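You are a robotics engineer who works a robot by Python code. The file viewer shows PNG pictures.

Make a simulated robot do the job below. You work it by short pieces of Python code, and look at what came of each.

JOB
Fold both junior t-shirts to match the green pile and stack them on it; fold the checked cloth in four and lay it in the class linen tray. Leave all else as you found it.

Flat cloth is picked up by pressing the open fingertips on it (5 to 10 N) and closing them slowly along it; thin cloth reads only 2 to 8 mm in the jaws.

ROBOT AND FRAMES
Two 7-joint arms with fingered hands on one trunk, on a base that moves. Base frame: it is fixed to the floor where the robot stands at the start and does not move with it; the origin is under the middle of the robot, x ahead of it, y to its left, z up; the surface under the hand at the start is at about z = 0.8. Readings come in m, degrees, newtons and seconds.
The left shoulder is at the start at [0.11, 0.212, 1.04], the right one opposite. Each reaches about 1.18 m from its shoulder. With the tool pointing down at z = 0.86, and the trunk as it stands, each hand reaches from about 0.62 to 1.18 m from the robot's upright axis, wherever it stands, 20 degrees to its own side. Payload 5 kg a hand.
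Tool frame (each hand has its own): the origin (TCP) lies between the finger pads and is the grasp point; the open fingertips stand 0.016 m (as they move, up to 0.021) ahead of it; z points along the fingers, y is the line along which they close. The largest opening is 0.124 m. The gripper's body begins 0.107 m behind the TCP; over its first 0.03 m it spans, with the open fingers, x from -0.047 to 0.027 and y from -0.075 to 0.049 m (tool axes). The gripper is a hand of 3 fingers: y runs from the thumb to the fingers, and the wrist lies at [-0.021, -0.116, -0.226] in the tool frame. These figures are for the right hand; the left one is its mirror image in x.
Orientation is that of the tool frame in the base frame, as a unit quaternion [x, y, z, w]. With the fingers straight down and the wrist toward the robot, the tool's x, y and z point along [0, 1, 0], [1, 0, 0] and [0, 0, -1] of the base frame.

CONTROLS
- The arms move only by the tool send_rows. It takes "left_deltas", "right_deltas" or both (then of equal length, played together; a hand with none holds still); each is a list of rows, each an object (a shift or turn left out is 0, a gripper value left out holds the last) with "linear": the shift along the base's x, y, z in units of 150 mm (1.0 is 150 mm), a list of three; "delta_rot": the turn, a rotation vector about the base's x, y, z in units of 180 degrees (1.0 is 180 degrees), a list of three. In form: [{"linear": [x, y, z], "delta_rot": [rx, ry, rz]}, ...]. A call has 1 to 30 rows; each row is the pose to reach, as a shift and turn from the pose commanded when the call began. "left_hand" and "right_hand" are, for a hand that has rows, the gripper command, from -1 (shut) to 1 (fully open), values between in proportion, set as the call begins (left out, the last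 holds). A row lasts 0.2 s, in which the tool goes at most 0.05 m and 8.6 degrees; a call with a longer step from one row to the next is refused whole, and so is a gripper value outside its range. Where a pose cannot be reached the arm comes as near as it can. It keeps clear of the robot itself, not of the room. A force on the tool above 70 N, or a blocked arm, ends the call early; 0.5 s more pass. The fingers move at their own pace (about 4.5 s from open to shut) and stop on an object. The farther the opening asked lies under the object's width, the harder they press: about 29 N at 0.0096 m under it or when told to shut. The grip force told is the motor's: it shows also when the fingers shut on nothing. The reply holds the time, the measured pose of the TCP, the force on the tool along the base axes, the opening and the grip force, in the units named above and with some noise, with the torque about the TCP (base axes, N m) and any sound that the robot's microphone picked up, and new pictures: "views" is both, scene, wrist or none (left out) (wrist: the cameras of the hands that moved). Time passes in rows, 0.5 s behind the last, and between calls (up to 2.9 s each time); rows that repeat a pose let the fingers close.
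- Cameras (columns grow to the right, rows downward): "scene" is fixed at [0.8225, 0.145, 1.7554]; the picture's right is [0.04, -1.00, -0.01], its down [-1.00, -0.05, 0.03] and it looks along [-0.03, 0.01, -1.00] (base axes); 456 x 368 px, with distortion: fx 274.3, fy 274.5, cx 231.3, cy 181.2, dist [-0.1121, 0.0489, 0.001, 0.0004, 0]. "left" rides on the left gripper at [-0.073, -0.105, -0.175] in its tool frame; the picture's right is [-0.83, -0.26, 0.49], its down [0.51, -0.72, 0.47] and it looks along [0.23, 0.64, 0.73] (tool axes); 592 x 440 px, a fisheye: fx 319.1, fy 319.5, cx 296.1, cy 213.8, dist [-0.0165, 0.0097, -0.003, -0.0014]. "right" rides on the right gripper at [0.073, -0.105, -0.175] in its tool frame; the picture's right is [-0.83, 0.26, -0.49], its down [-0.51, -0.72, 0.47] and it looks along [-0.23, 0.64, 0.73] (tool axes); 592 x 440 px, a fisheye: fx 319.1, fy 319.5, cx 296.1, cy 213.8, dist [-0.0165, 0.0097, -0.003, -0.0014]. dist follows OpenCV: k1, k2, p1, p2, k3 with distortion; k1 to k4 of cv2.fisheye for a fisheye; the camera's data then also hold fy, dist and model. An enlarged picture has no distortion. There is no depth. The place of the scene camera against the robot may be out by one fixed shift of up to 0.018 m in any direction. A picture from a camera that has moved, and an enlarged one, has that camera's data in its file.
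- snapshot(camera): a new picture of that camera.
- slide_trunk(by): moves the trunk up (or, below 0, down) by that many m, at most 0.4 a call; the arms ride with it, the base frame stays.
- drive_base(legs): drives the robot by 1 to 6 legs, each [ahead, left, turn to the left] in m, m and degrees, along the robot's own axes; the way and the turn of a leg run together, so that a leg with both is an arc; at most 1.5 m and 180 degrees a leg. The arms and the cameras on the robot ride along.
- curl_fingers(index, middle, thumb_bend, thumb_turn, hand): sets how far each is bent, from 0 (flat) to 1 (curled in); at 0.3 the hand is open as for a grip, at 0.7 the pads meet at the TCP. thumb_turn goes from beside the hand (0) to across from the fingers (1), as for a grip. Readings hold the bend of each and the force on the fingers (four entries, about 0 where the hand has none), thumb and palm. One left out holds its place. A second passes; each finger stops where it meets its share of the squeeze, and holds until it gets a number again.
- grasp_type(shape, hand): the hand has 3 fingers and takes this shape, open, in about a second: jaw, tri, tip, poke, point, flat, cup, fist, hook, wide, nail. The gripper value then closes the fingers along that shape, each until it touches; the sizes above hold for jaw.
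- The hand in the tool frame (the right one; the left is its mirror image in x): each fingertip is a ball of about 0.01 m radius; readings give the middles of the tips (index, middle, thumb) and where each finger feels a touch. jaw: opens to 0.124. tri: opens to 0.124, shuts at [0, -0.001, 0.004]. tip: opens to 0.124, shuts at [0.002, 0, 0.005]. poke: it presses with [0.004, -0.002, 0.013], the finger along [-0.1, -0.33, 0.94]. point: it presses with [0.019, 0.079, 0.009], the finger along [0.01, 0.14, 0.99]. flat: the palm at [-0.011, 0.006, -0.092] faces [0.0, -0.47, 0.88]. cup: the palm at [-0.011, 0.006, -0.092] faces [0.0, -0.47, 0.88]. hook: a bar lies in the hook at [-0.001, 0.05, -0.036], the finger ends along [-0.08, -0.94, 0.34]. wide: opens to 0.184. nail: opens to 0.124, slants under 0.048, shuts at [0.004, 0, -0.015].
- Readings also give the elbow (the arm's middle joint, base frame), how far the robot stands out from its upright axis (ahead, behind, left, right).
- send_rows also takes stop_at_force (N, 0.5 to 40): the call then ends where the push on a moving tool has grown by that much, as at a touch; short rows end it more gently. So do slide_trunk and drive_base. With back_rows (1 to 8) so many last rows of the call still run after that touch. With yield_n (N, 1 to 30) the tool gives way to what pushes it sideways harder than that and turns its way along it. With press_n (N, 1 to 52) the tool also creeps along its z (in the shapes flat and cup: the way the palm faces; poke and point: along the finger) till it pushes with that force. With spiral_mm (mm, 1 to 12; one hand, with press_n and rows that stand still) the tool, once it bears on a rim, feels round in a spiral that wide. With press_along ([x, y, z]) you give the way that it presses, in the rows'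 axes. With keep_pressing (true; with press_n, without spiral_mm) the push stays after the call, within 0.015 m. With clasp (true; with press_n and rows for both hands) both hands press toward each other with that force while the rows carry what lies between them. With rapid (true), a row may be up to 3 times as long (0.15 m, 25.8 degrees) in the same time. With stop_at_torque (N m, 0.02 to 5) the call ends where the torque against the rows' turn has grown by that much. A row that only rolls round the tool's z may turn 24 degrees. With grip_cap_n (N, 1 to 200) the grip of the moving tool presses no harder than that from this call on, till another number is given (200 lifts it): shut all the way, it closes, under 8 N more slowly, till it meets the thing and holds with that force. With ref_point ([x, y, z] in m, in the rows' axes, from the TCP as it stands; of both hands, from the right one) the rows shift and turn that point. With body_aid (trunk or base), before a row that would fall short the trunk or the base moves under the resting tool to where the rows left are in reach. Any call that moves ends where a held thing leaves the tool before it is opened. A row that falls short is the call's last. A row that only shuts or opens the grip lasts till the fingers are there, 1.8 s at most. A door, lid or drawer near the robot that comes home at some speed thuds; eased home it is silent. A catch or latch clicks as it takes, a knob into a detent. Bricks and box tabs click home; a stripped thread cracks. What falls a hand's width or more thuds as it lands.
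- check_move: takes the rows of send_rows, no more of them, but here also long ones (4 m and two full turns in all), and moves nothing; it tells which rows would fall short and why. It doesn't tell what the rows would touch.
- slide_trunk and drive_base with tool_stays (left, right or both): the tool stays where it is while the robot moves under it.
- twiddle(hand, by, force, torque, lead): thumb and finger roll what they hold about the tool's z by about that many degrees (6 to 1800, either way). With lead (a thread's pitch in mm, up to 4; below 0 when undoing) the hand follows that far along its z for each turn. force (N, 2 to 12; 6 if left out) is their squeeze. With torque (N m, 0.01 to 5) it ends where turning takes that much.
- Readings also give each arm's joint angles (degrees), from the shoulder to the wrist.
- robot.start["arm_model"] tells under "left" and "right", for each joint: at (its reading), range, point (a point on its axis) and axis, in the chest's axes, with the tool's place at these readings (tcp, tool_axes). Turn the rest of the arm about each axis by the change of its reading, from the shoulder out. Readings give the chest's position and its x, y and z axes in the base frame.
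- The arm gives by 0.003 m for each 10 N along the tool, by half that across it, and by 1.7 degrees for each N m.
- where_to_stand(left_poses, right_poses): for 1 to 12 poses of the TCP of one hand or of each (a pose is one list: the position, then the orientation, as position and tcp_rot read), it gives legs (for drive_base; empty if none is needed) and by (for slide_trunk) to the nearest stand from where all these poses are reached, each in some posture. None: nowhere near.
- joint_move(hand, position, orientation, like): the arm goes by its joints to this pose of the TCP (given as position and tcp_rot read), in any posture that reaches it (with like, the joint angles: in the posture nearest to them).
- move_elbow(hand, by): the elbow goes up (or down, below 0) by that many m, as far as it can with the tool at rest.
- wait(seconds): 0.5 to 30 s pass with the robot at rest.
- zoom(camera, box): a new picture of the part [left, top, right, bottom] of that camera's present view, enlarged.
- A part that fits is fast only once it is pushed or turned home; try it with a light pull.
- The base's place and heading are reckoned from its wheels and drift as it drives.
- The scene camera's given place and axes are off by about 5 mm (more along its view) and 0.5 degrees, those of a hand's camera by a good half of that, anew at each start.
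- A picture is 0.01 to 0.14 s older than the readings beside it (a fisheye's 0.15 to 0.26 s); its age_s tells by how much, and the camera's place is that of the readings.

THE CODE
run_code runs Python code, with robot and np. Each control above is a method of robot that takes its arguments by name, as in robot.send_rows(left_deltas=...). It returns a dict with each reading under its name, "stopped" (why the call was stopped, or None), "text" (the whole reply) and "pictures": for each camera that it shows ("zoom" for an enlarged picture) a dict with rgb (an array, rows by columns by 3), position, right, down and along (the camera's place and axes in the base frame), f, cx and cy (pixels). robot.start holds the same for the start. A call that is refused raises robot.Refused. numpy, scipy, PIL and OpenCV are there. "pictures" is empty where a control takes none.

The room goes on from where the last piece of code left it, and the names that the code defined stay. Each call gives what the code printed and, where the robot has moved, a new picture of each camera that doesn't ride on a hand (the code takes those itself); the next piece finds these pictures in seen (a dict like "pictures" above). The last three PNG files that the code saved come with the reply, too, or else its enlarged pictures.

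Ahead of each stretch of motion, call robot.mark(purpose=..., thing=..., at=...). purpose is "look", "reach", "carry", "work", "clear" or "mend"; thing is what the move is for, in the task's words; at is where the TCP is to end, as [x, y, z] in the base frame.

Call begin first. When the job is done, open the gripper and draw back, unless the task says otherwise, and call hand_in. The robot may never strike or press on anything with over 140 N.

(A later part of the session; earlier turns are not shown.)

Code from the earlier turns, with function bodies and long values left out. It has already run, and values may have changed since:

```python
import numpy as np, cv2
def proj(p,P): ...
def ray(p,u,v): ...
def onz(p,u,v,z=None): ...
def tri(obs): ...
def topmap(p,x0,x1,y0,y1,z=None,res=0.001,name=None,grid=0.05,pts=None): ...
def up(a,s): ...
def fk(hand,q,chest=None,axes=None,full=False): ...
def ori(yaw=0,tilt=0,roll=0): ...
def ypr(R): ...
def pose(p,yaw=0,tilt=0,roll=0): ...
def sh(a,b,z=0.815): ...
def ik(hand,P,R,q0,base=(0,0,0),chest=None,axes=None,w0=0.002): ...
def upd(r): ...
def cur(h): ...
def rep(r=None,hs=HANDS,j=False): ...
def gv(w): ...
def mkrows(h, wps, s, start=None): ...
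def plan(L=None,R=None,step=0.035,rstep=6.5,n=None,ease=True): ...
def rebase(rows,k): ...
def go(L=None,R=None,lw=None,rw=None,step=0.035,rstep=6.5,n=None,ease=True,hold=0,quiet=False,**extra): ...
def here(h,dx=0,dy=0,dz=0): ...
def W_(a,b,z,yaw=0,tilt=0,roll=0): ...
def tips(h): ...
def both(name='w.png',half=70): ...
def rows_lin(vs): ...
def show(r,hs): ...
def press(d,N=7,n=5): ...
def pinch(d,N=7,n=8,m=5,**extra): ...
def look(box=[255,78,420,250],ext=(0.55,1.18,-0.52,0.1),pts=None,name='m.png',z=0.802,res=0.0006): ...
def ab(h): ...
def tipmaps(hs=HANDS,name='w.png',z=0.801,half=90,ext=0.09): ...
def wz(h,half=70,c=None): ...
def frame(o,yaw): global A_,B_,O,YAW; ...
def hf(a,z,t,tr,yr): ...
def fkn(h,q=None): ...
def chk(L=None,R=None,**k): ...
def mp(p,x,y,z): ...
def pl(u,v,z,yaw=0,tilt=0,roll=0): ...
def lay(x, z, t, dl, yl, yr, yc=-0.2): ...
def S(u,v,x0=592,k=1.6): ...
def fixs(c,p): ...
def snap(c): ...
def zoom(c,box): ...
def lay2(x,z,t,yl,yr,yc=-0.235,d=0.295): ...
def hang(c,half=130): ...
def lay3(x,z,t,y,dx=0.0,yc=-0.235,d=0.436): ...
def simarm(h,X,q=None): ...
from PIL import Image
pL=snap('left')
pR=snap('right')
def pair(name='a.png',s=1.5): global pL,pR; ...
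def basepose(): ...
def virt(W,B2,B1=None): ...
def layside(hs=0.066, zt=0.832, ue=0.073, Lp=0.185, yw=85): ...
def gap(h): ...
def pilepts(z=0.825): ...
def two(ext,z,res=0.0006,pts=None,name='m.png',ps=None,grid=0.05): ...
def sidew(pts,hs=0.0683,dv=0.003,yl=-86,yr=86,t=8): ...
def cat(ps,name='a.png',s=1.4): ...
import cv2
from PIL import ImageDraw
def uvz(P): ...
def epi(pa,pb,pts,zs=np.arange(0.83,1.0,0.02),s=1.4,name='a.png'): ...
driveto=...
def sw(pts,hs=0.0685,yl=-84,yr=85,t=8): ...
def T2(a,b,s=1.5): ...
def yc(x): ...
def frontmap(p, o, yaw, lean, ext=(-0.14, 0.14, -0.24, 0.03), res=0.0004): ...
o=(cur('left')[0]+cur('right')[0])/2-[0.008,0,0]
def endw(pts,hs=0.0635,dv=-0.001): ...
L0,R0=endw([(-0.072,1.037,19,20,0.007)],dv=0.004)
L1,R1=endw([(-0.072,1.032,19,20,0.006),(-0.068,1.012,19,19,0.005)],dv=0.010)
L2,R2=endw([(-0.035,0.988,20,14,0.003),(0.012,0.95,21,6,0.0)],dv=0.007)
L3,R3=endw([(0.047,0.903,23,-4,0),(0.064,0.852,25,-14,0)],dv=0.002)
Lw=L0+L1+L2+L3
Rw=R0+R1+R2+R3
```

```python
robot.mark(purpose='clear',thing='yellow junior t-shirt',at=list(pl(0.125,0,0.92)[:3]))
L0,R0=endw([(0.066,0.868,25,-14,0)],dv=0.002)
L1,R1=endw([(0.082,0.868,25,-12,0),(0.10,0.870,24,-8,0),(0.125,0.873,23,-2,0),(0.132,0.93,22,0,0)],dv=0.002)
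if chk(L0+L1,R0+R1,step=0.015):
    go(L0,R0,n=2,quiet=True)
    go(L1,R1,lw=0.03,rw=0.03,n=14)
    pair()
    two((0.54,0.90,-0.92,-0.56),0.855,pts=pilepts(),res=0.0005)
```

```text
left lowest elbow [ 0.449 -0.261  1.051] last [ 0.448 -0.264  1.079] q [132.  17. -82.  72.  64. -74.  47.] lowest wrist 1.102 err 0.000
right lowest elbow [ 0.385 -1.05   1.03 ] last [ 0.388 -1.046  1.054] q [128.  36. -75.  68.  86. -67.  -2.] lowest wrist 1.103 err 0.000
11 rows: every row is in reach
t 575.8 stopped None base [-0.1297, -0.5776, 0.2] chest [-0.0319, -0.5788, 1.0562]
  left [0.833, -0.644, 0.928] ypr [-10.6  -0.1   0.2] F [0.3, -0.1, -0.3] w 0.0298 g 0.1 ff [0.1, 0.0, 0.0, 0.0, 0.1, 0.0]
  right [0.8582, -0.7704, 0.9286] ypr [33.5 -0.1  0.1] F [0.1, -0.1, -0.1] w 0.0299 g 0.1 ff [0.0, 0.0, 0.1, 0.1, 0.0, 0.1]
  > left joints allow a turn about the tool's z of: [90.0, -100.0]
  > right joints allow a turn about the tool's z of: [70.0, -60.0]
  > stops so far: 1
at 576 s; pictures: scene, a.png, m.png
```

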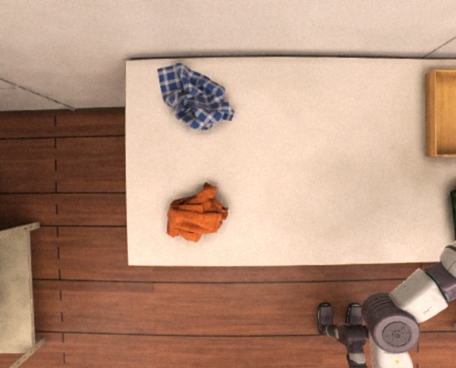

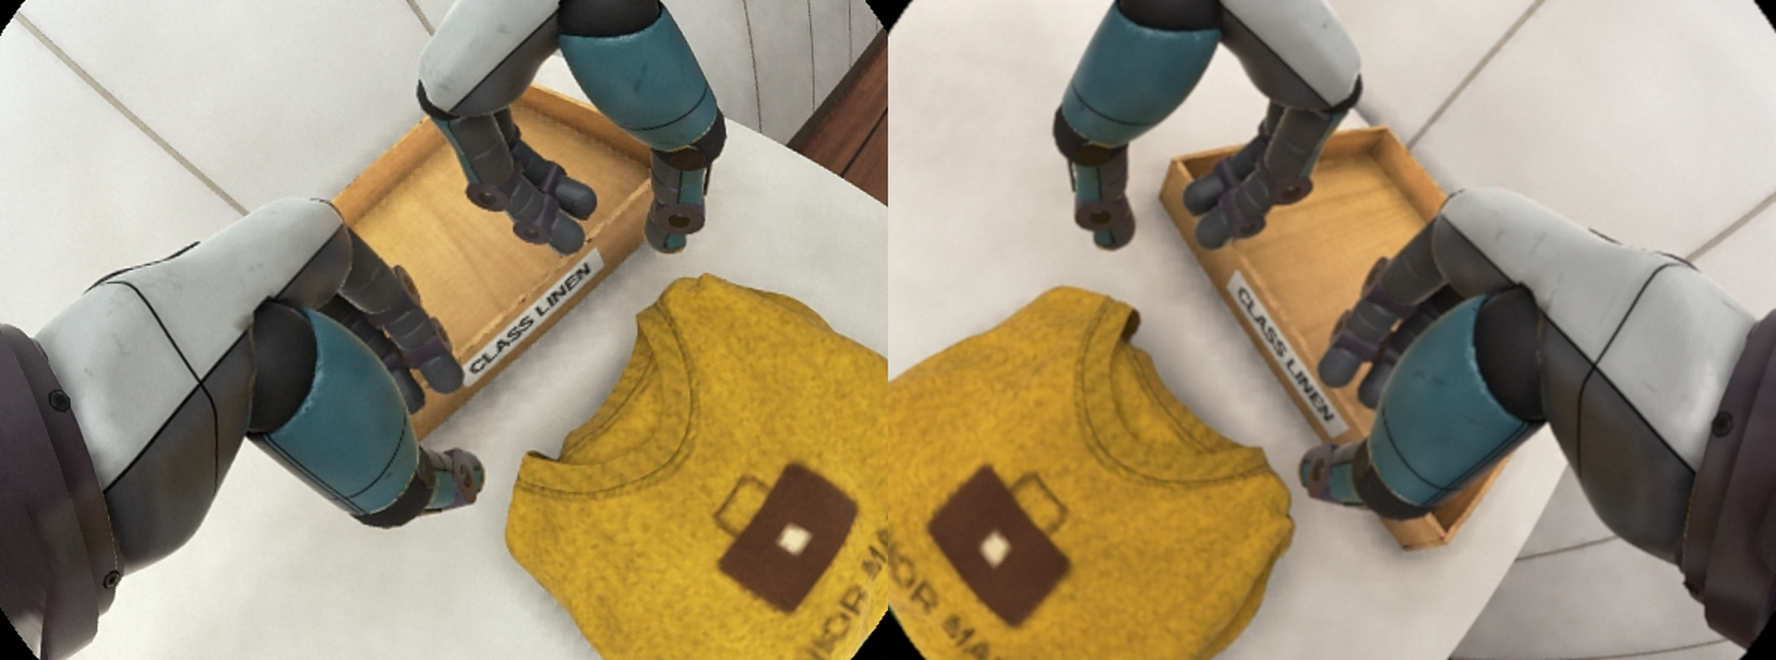

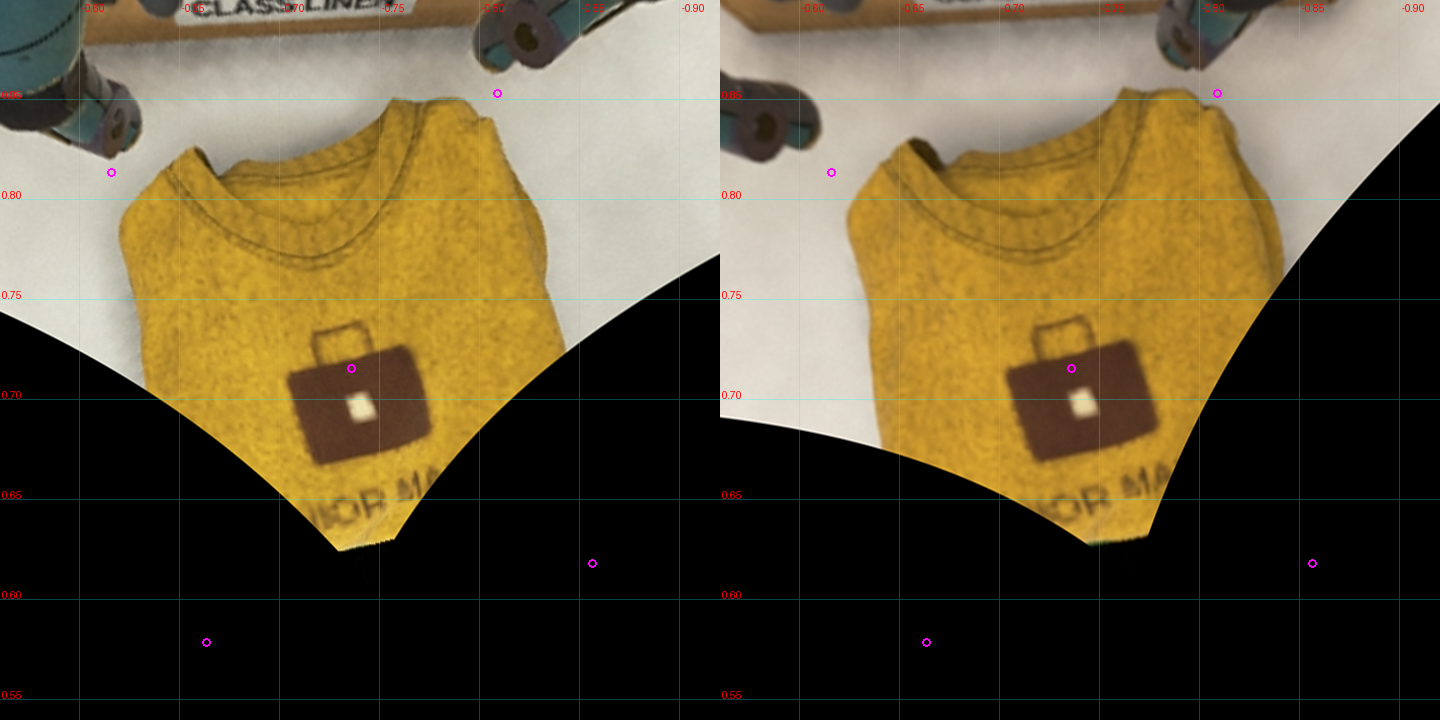

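```python
robot.mark(purpose='clear',thing='yellow junior t-shirt',at=[0.68,-0.78,1.03])
Lw=[[0.78,-0.58,0.99,-20,0,0],[0.68,-0.47,1.03,-35,0,0]];Rw=[[0.80,-0.78,1.0,30,0,0],[0.68,-0.78,1.03,25,0,0]]
if chk(Lw,Rw):
    go(Lw,Rw,lw=0.04,rw=0.04)
    pair()
    two((0.54,1.25,-0.95,-0.48),0.855,pts=pilepts(),res=0.0007)
```

```text
left lowest elbow [ 0.447 -0.25   1.081] last [ 0.348 -0.059  1.09 ] q [134.  44. -71. 100.  84. -77.  22.] lowest wrist 1.165 err 0.000
right lowest elbow [ 0.385 -1.054  1.06 ] last [ 0.3   -1.148  1.096] q [136.  52. -74. 101.  83. -77.  25.] lowest wrist 1.168 err 0.000
9 rows: every row is in reach
t 578.2 stopped None base [-0.1297, -0.5777, 0.2] chest [-0.0325, -0.5791, 1.0574]
  left [0.6794, -0.4713, 1.0307] ypr [-35.    0.5   0.1] F [0.1, 0.1, -0.1] w 0.0377 g 0.1 ff [0.1, 0.0, 0.0, 0.0, 0.0, 0.0]
  right [0.6797, -0.7799, 1.0306] ypr [25.1 -0.1 -0.2] F [-0.1, 0.2, -0.3] w 0.038 g 0.1 ff [0.0, 0.0, 0.0, 0.0, 0.1, 0.1]
  > left joints allow a turn about the tool's z of: [160.0, -180.0]
  > right joints allow a turn about the tool's z of: [170.0, -170.0]
  > stops so far: 1
at 578 s; pictures: scene, a.png, m.png
```

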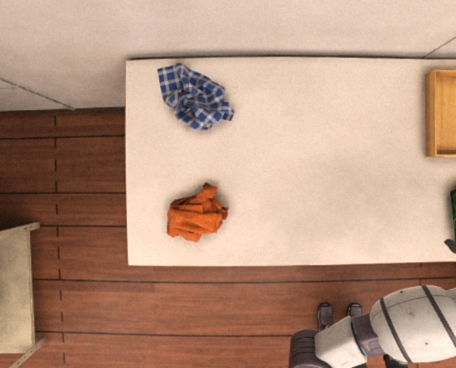

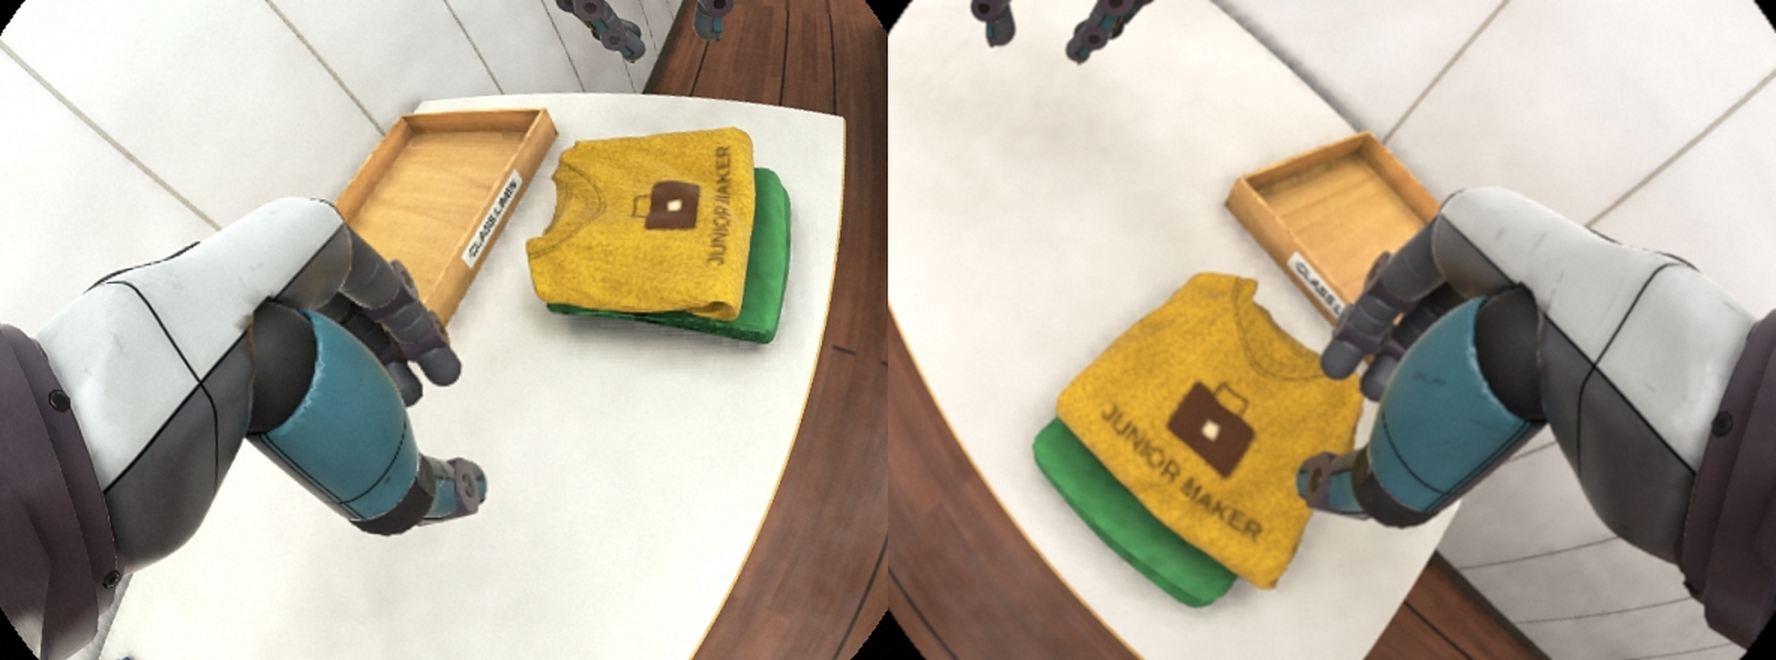

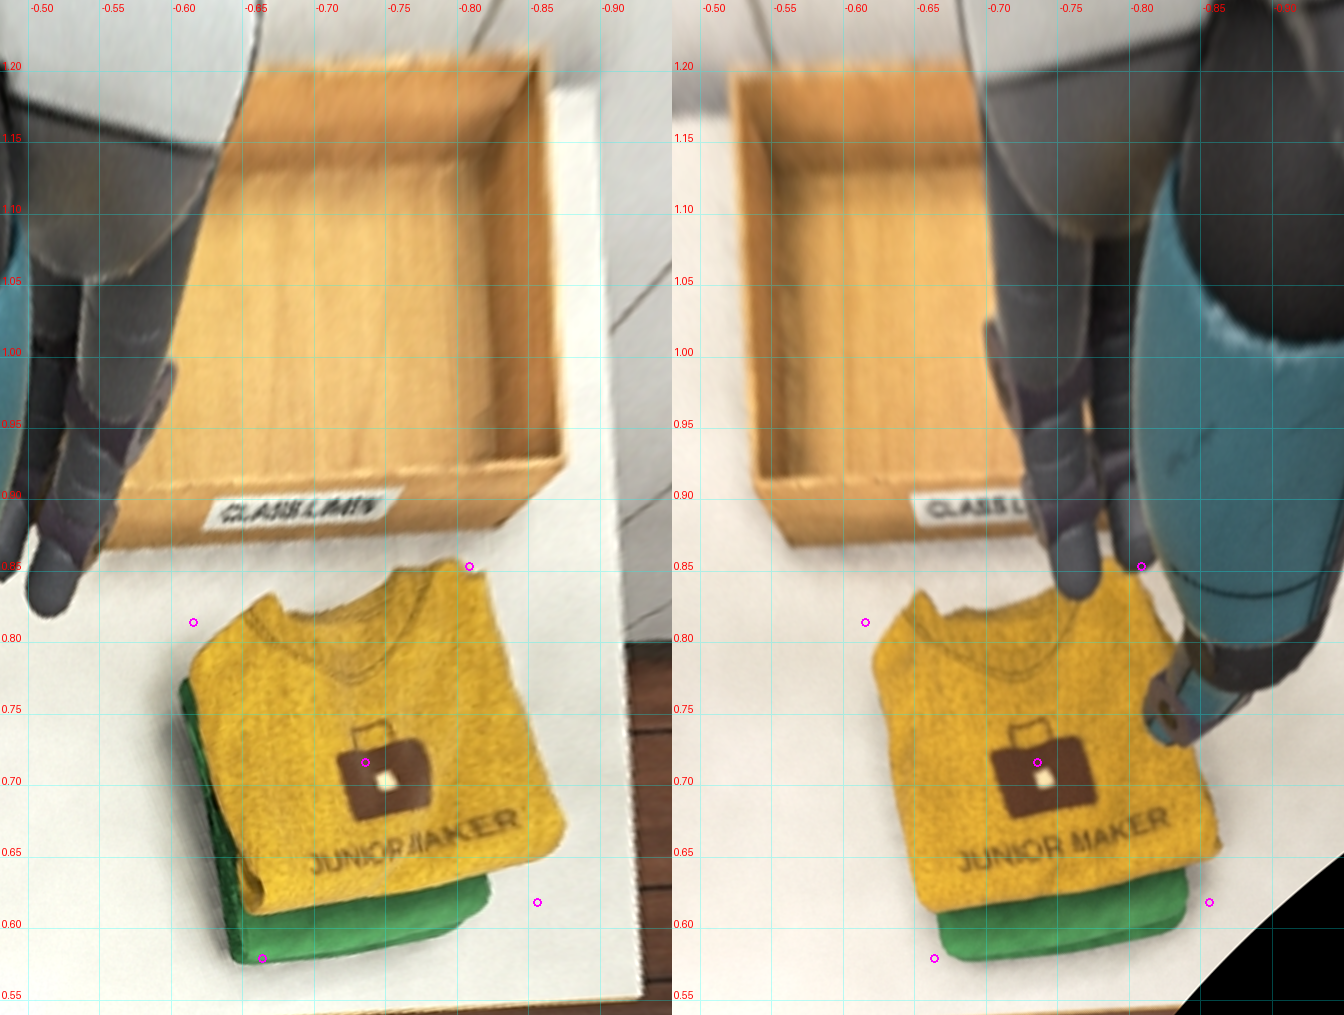

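```python
zl=zoom('left',[330,70,550,240]);zr=zoom('right',[80,170,330,420])
cat([zl,zr],'a.png',1.5)
for n,a,b in [('box',(675,205),(1211,430)),('J',(716,262),(1106,412)),('R',(722,150),(1258,530)),('neckL',(527,240),(1256,280))]:
    P,e=T2(a,b);print(n,P,uvz(P),e)
print('tray near-left top',onz(pR,(1240-888)/1.5,181/1.5,0.855),'far-left',onz(pR,(1368-888)/1.5,133/1.5,0.855))
```

```text
box [ 0.699 -0.742  0.866] [-0.018 -0.002  0.866] 1.0
J [ 0.639 -0.687  0.874] [-0.066  0.063  0.874] 0.4
R [ 0.673 -0.821  0.87 ] [-0.059 -0.075  0.87 ] 1.3
neckL [ 0.82  -0.659  0.874] [0.117 0.055 0.874] 0.7
tray near-left top [ 0.90797573 -0.54222057  0.855     ] far-left [ 1.1941388  -0.52624262  0.855     ]
at 578 s; pictures: a.png
```

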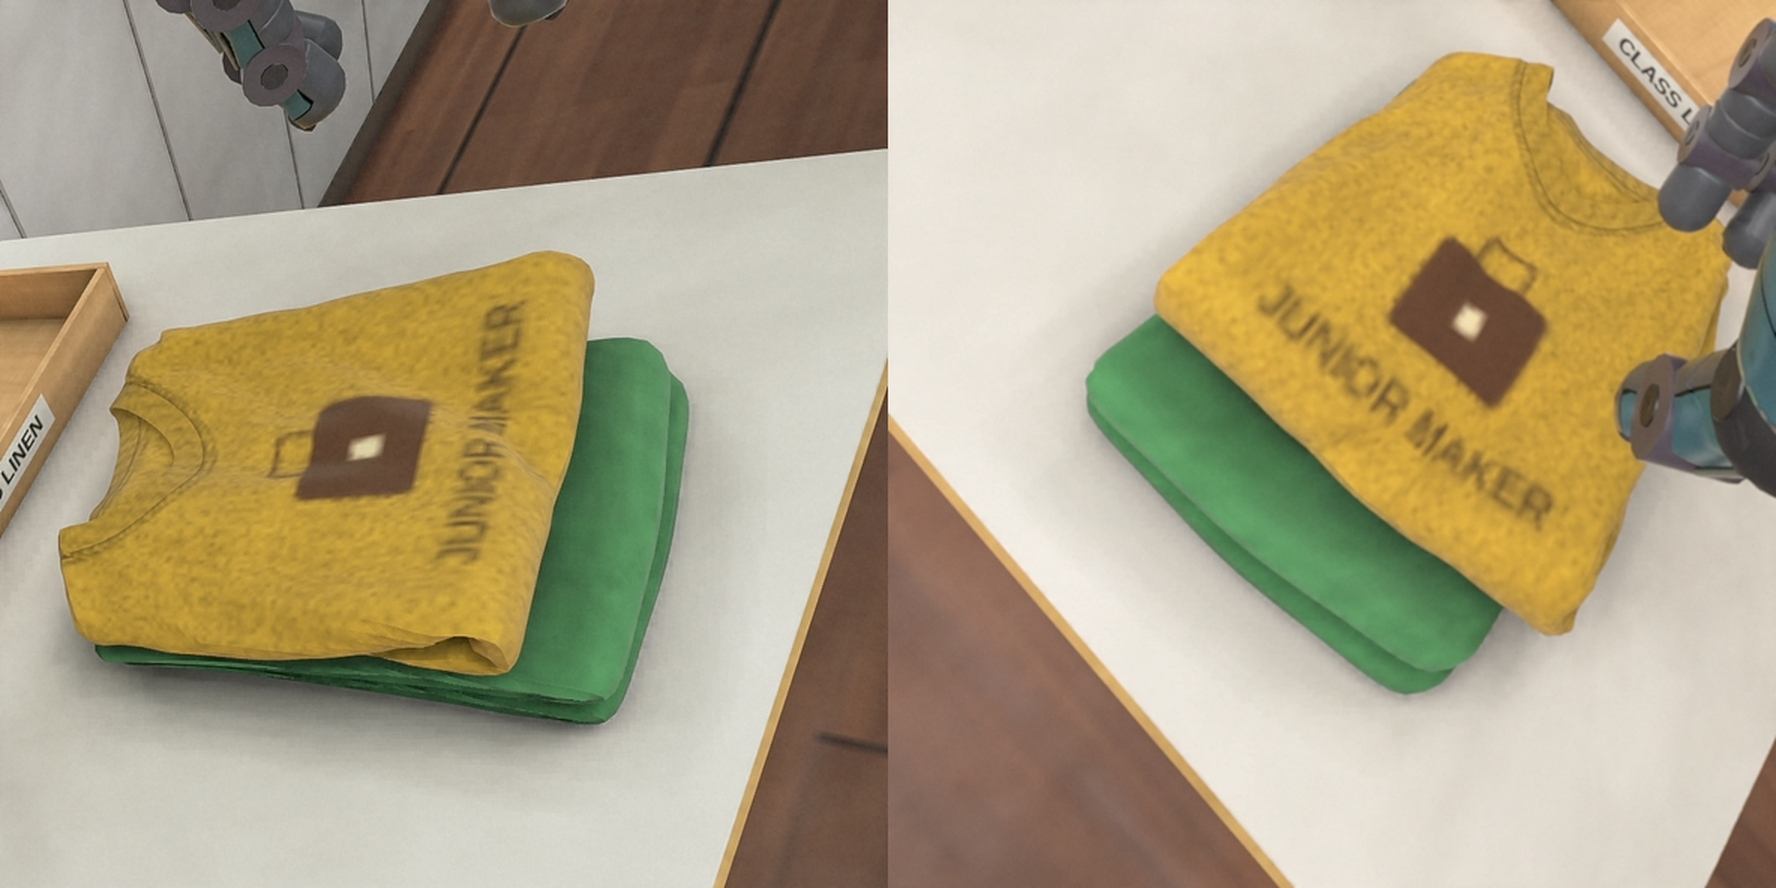

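```python
cat([zoom('scene',[416,170,456,250]),zoom('left',[335,130,415,230]),zoom('right',[190,170,300,280])],'a.png',1.2)
```

```text
at 578 s; pictures: a.png
```

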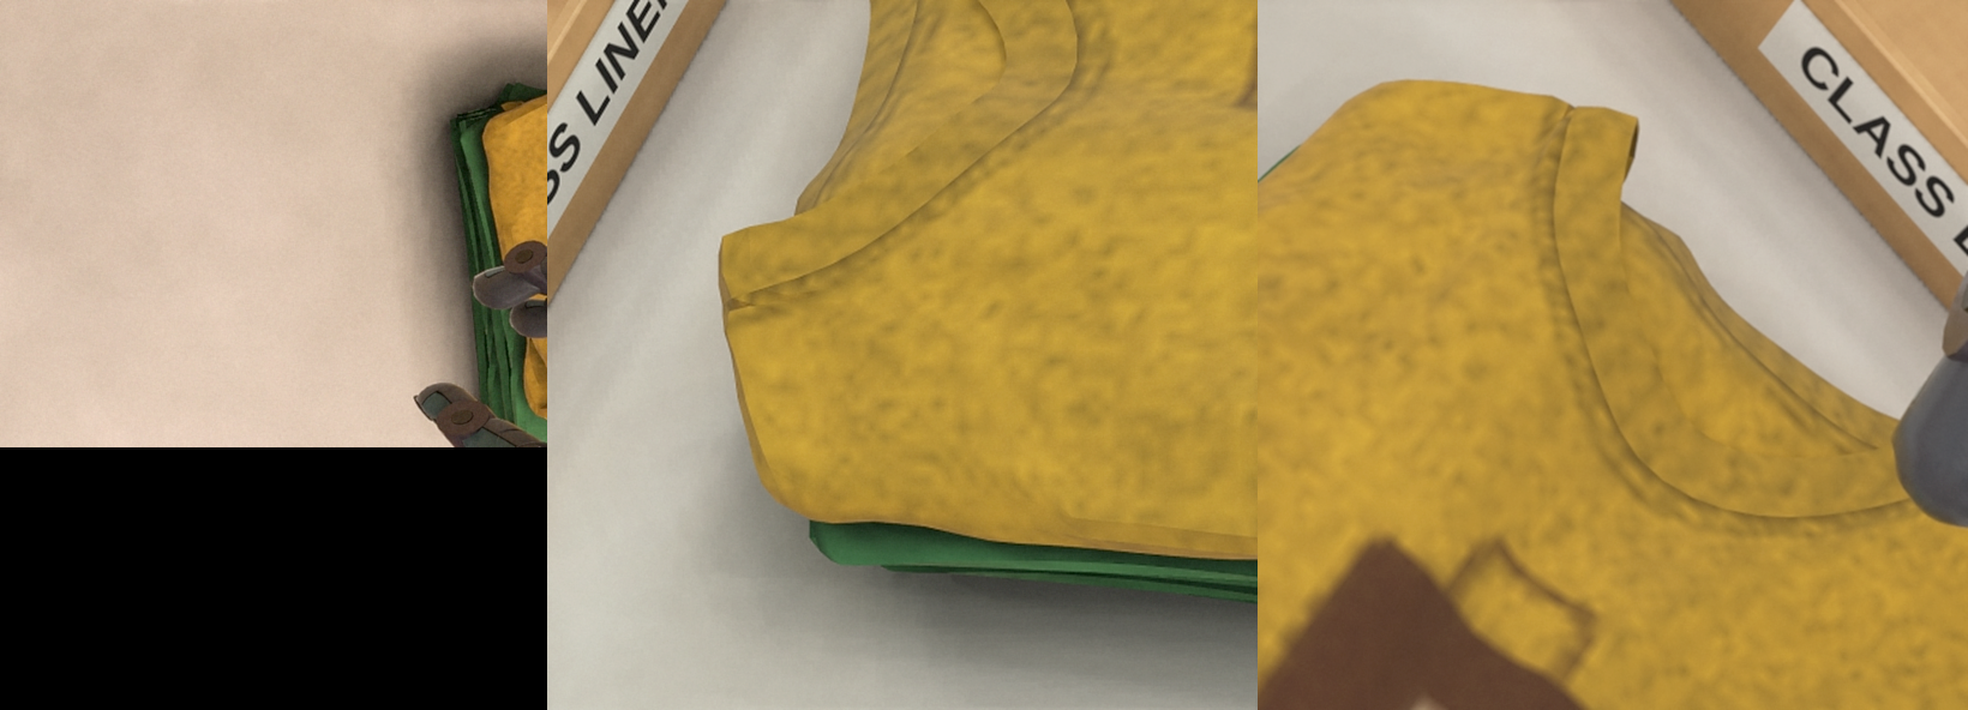

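```python
look([158,175,238,250], ext=(0.55,0.83,0.14,0.43),z=0.835,res=0.0003)
```

```text
at 578 s; pictures: m.png
```

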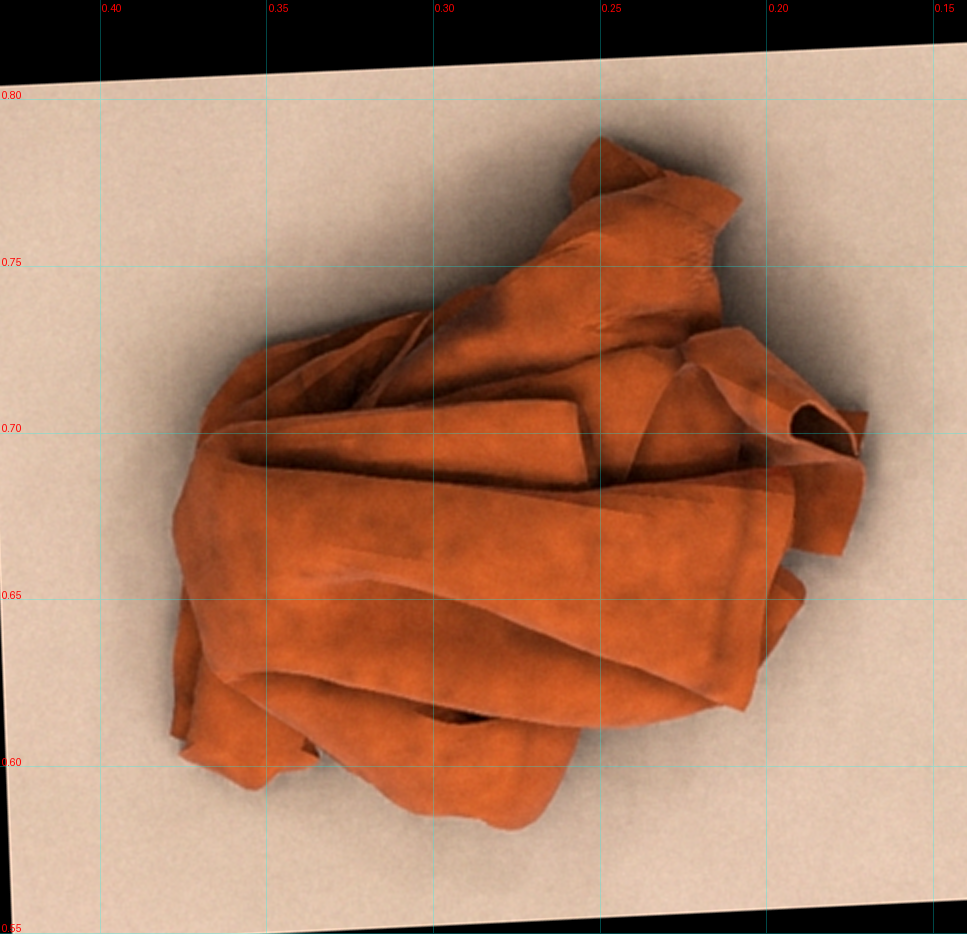

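```python
robot.mark(purpose='reach',thing='orange junior t-shirt',at=[0.72,0.12,0.95])
driveto(0.02,0.0)
Lw=[[0.80,0.30,1.02,-60,0,0],[0.72,0.42,0.97,-85,10,0]];Rw=[[0.80,-0.05,1.0,55,0,0],[0.76,0.08,0.94,85,10,0]]
if chk(Lw,Rw):
    go(Lw,Rw)
    pair()
```

```text
t 584.0 stopped None base [0.0239, 0.008, -0.2] chest [0.1171, 0.0083, 1.0573]
  left [0.8296, 0.113, 1.0305] ypr [-35.2   0.5   0.1] F [0.1, 0.0, -0.1] w 0.0377 g 0.1 ff [0.0, 0.1, 0.0, 0.0, 0.0, 0.0]
  right [0.8285, -0.196, 1.0304] ypr [24.9 -0.1 -0.2] F [-0.1, 0.0, -0.2] w 0.038 g 0.0 ff [0.0, 0.0, 0.1, 0.1, 0.0, 0.0]
  > stops so far: 1
[0.88, 0.3, 0.61, 0.66]
left lowest elbow [0.319 0.662 1.027] last [0.319 0.662 1.027] q [117.  71. -60.  90. 129. -88. -61.] lowest wrist 1.172 err 0.000
right lowest elbow [ 0.55  -0.435  1.004] last [ 0.55  -0.435  1.004] q [121.  33. -68.  98. 103. -65. -22.] lowest wrist 1.142 err 0.000
13 rows: every row is in reach
t 587.0 stopped None base [0.024, 0.0081, -0.2] chest [0.1171, 0.0087, 1.0582]
  left [0.72, 0.4203, 0.9699] ypr [-85.   10.1   0. ] F [0.0, 0.1, 0.0] w 0.0378 g 0.0 ff [0.0, 0.1, 0.0, 0.0, 0.1, 0.0]
  right [0.7607, 0.0801, 0.9398] ypr [84.9 10.3 -0. ] F [-0.1, 0.1, 0.4] w 0.038 g 0.1 ff [0.1, 0.0, 0.0, 0.0, 0.1, 0.0]
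  > left joints allow a turn about the tool's z of: [110.0, -230.0]
  > right joints allow a turn about the tool's z of: [210.0, -150.0]
  > stops so far: 1
at 587 s; pictures: scene, a.png
```

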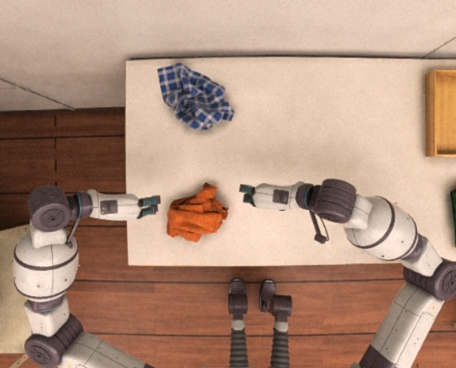

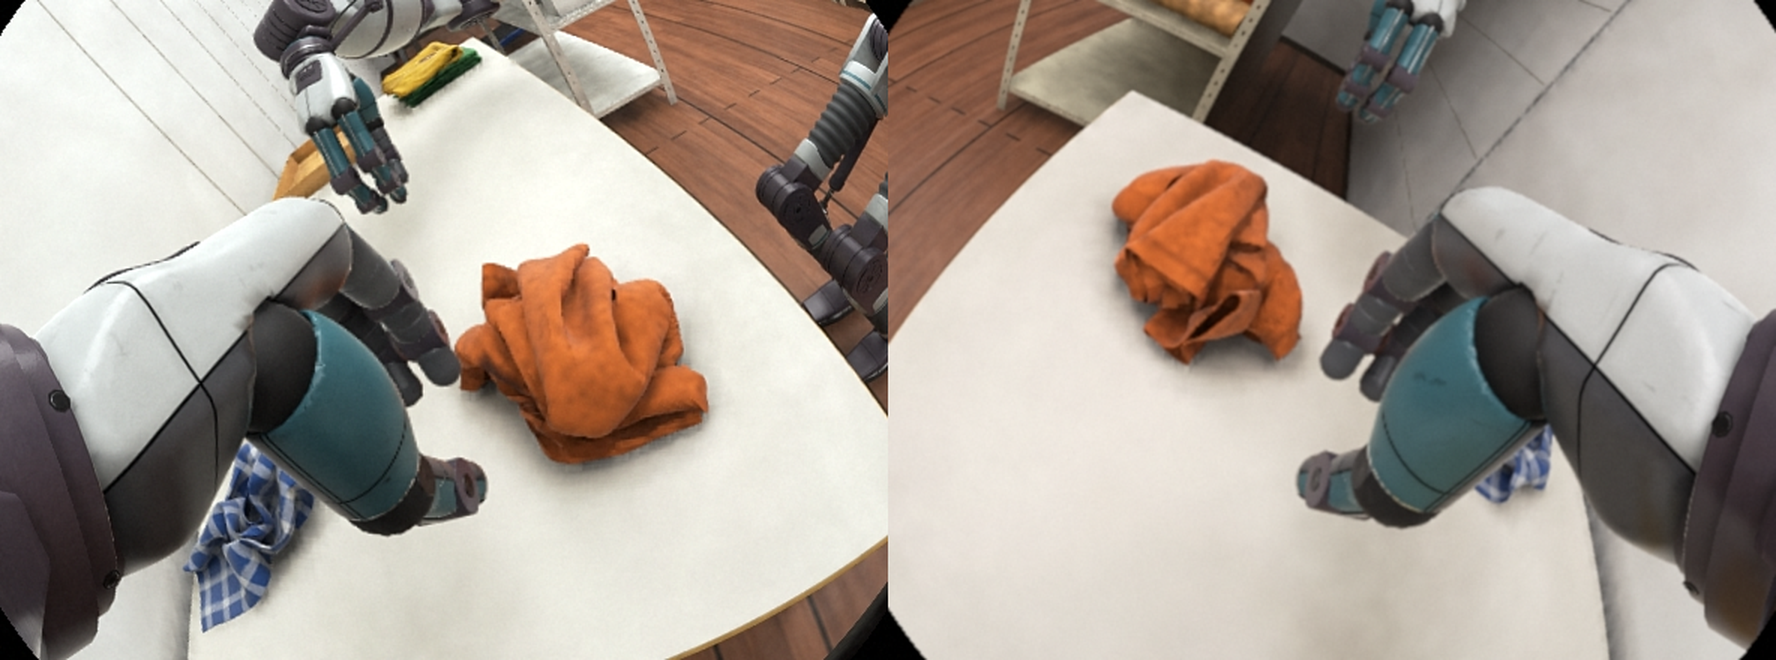

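```python
zl=zoom('left',[295,150,485,320]);zr=zoom('right',[135,95,290,250])
cat([zl,zr],'a.png',1.6)
cat([zoom('left',[245,20,330,85])],'w.png',1.5)
```

```text
at 587 s; pictures: a.png, w.png
```

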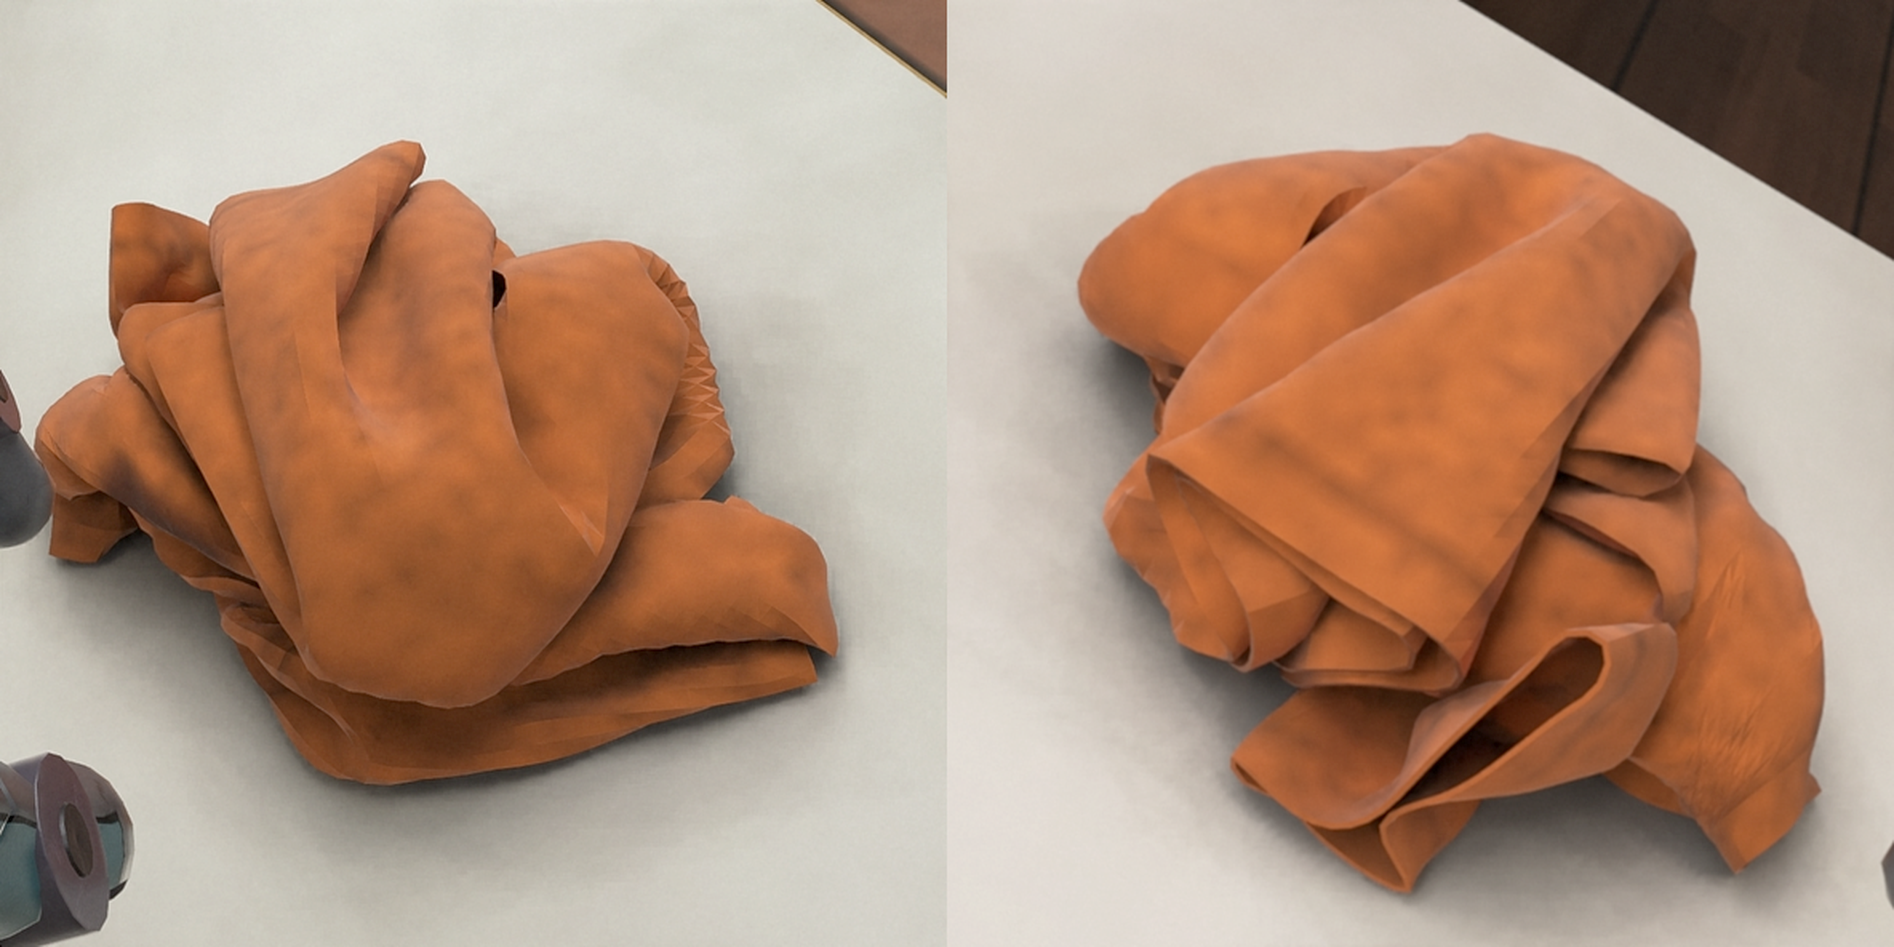

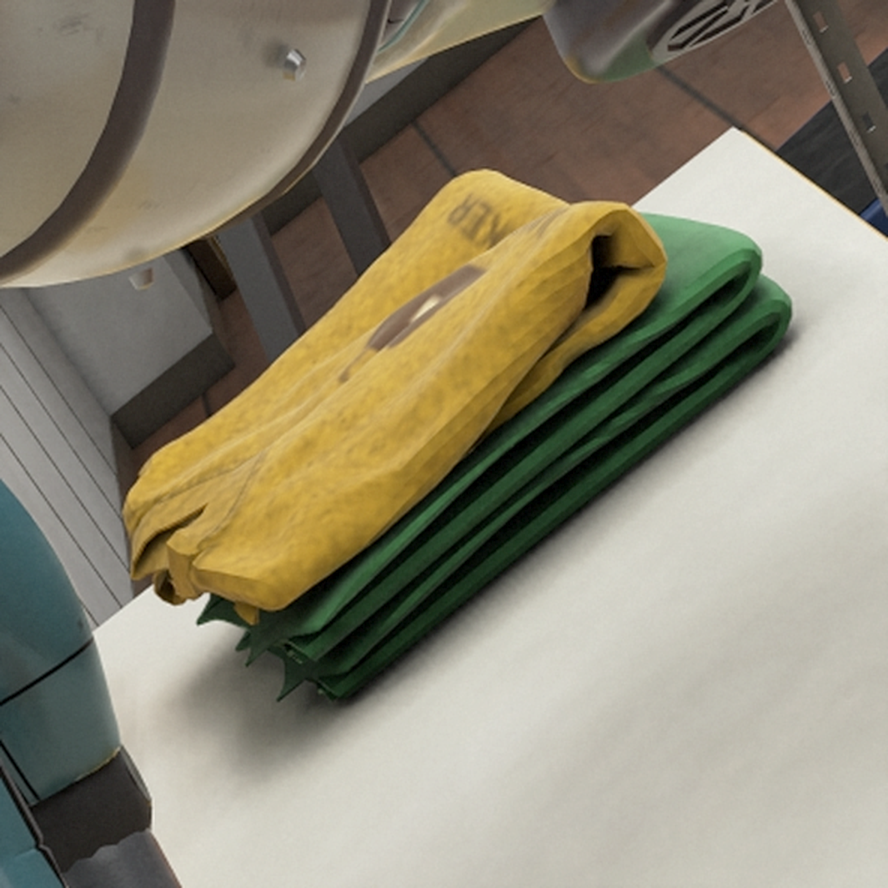

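```python
zs_=zoom('scene',[160,176,236,248])
cat([zs_],'m.png',1.6)
two((0.64,0.83,0.13,0.32),0.81,res=0.0003,ps=[zr,zs_],grid=0.02,name='w.png')
epi(zr,zs_,[((1738-947)/1.6*1.4,870/1.6*1.4),((1820-947)/1.6*1.4,790/1.6*1.4),((1408-947)/1.6*1.4,888/1.6*1.4),((1234-947)/1.6*1.4,765/1.6*1.4),((1590-947)/1.6*1.4,628/1.6*1.4),((1152-947)/1.6*1.4,458/1.6*1.4)],zs=np.arange(0.80,0.90,0.01))
```

```text
at 587 s; pictures: m.png, w.png, a.png
```

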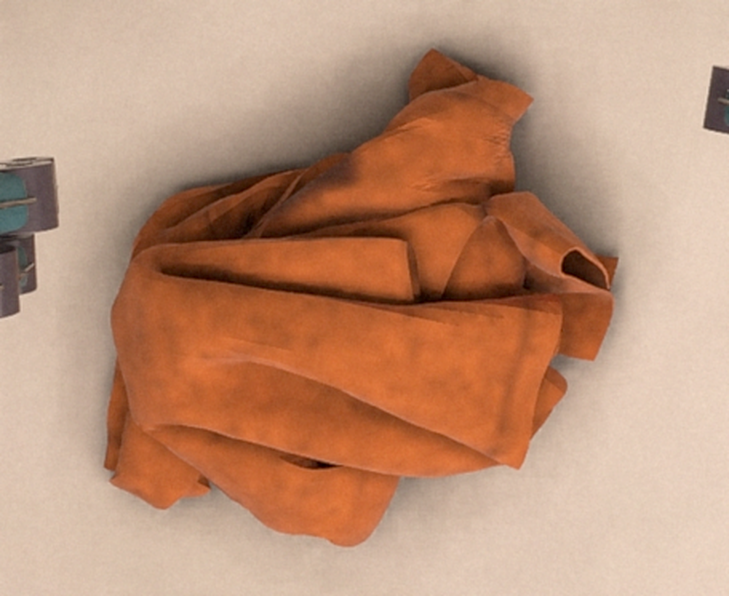

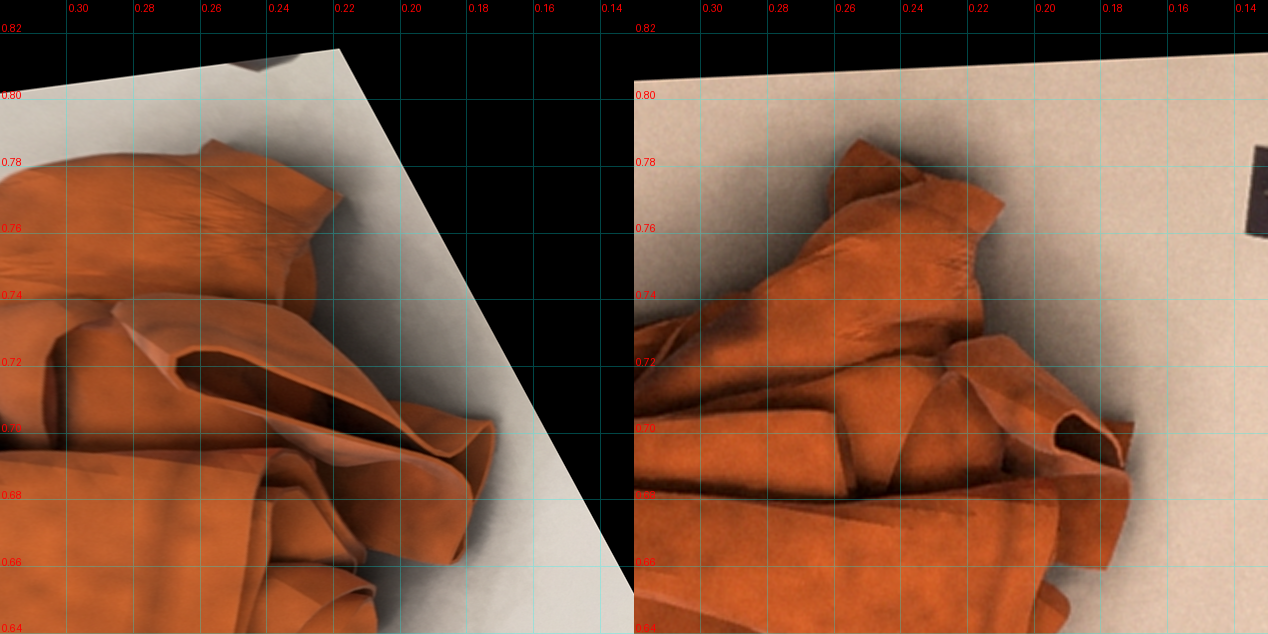

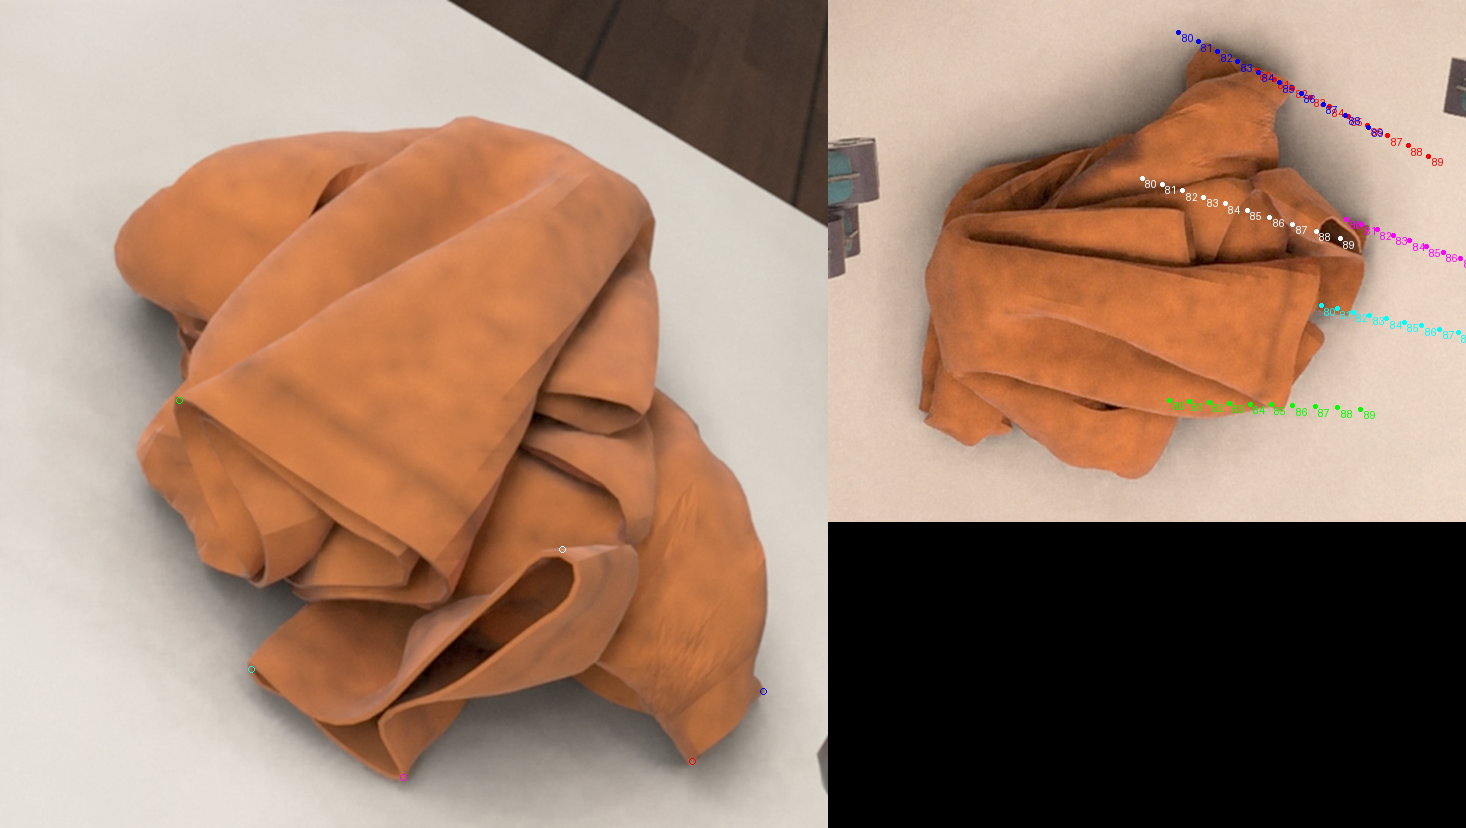

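```python
robot.mark(purpose='reach',thing='orange junior t-shirt',at=[0.703,0.186,0.86])
Rw=[[0.72,0.15,0.94,55,5,0],[0.704,0.184,0.905,32,0,0]]
Lw=[[0.77,0.40,0.97,-80,10,0],[0.80,0.38,0.96,-75,10,0]]
if chk(Lw,Rw):
    go(Lw,Rw,rw=0.034)
    pair();tipmaps(hs=['right'],z=0.86,half=110)
```

```text
left lowest elbow [0.374 0.635 1.02 ] last [0.374 0.635 1.02 ] q [118.  64. -61.  85. 121. -81. -53.] lowest wrist 1.162 err 0.000
right lowest elbow [ 0.551 -0.434  1.004] last [ 0.593 -0.333  1.068] q [130.  20. -82. 111.  63. -79.  61.] lowest wrist 1.131 err 0.000
10 rows: every row is in reach
t 589.5 stopped None base [0.024, 0.0081, -0.2] chest [0.1171, 0.0086, 1.0579]
  left [0.8, 0.3797, 0.9599] ypr [-74.8  10.1   0.2] F [0.4, 0.3, 0.2] w 0.0378 g 0.1 ff [0.0, 0.1, 0.0, 0.0, 0.0, 0.1]
  right [0.704, 0.1837, 0.9054] ypr [32.1 -0.5 -0. ] F [0.1, -0.2, -0.3] w 0.0348 g 0.0 ff [0.1, 0.0, 0.0, 0.0, 0.1, 0.0]
  > left joints allow a turn about the tool's z of: [110.0, -230.0]
  > right joints allow a turn about the tool's z of: [150.0, -210.0]
  > stops so far: 1
at 590 s; pictures: scene, a.png, w.png
```

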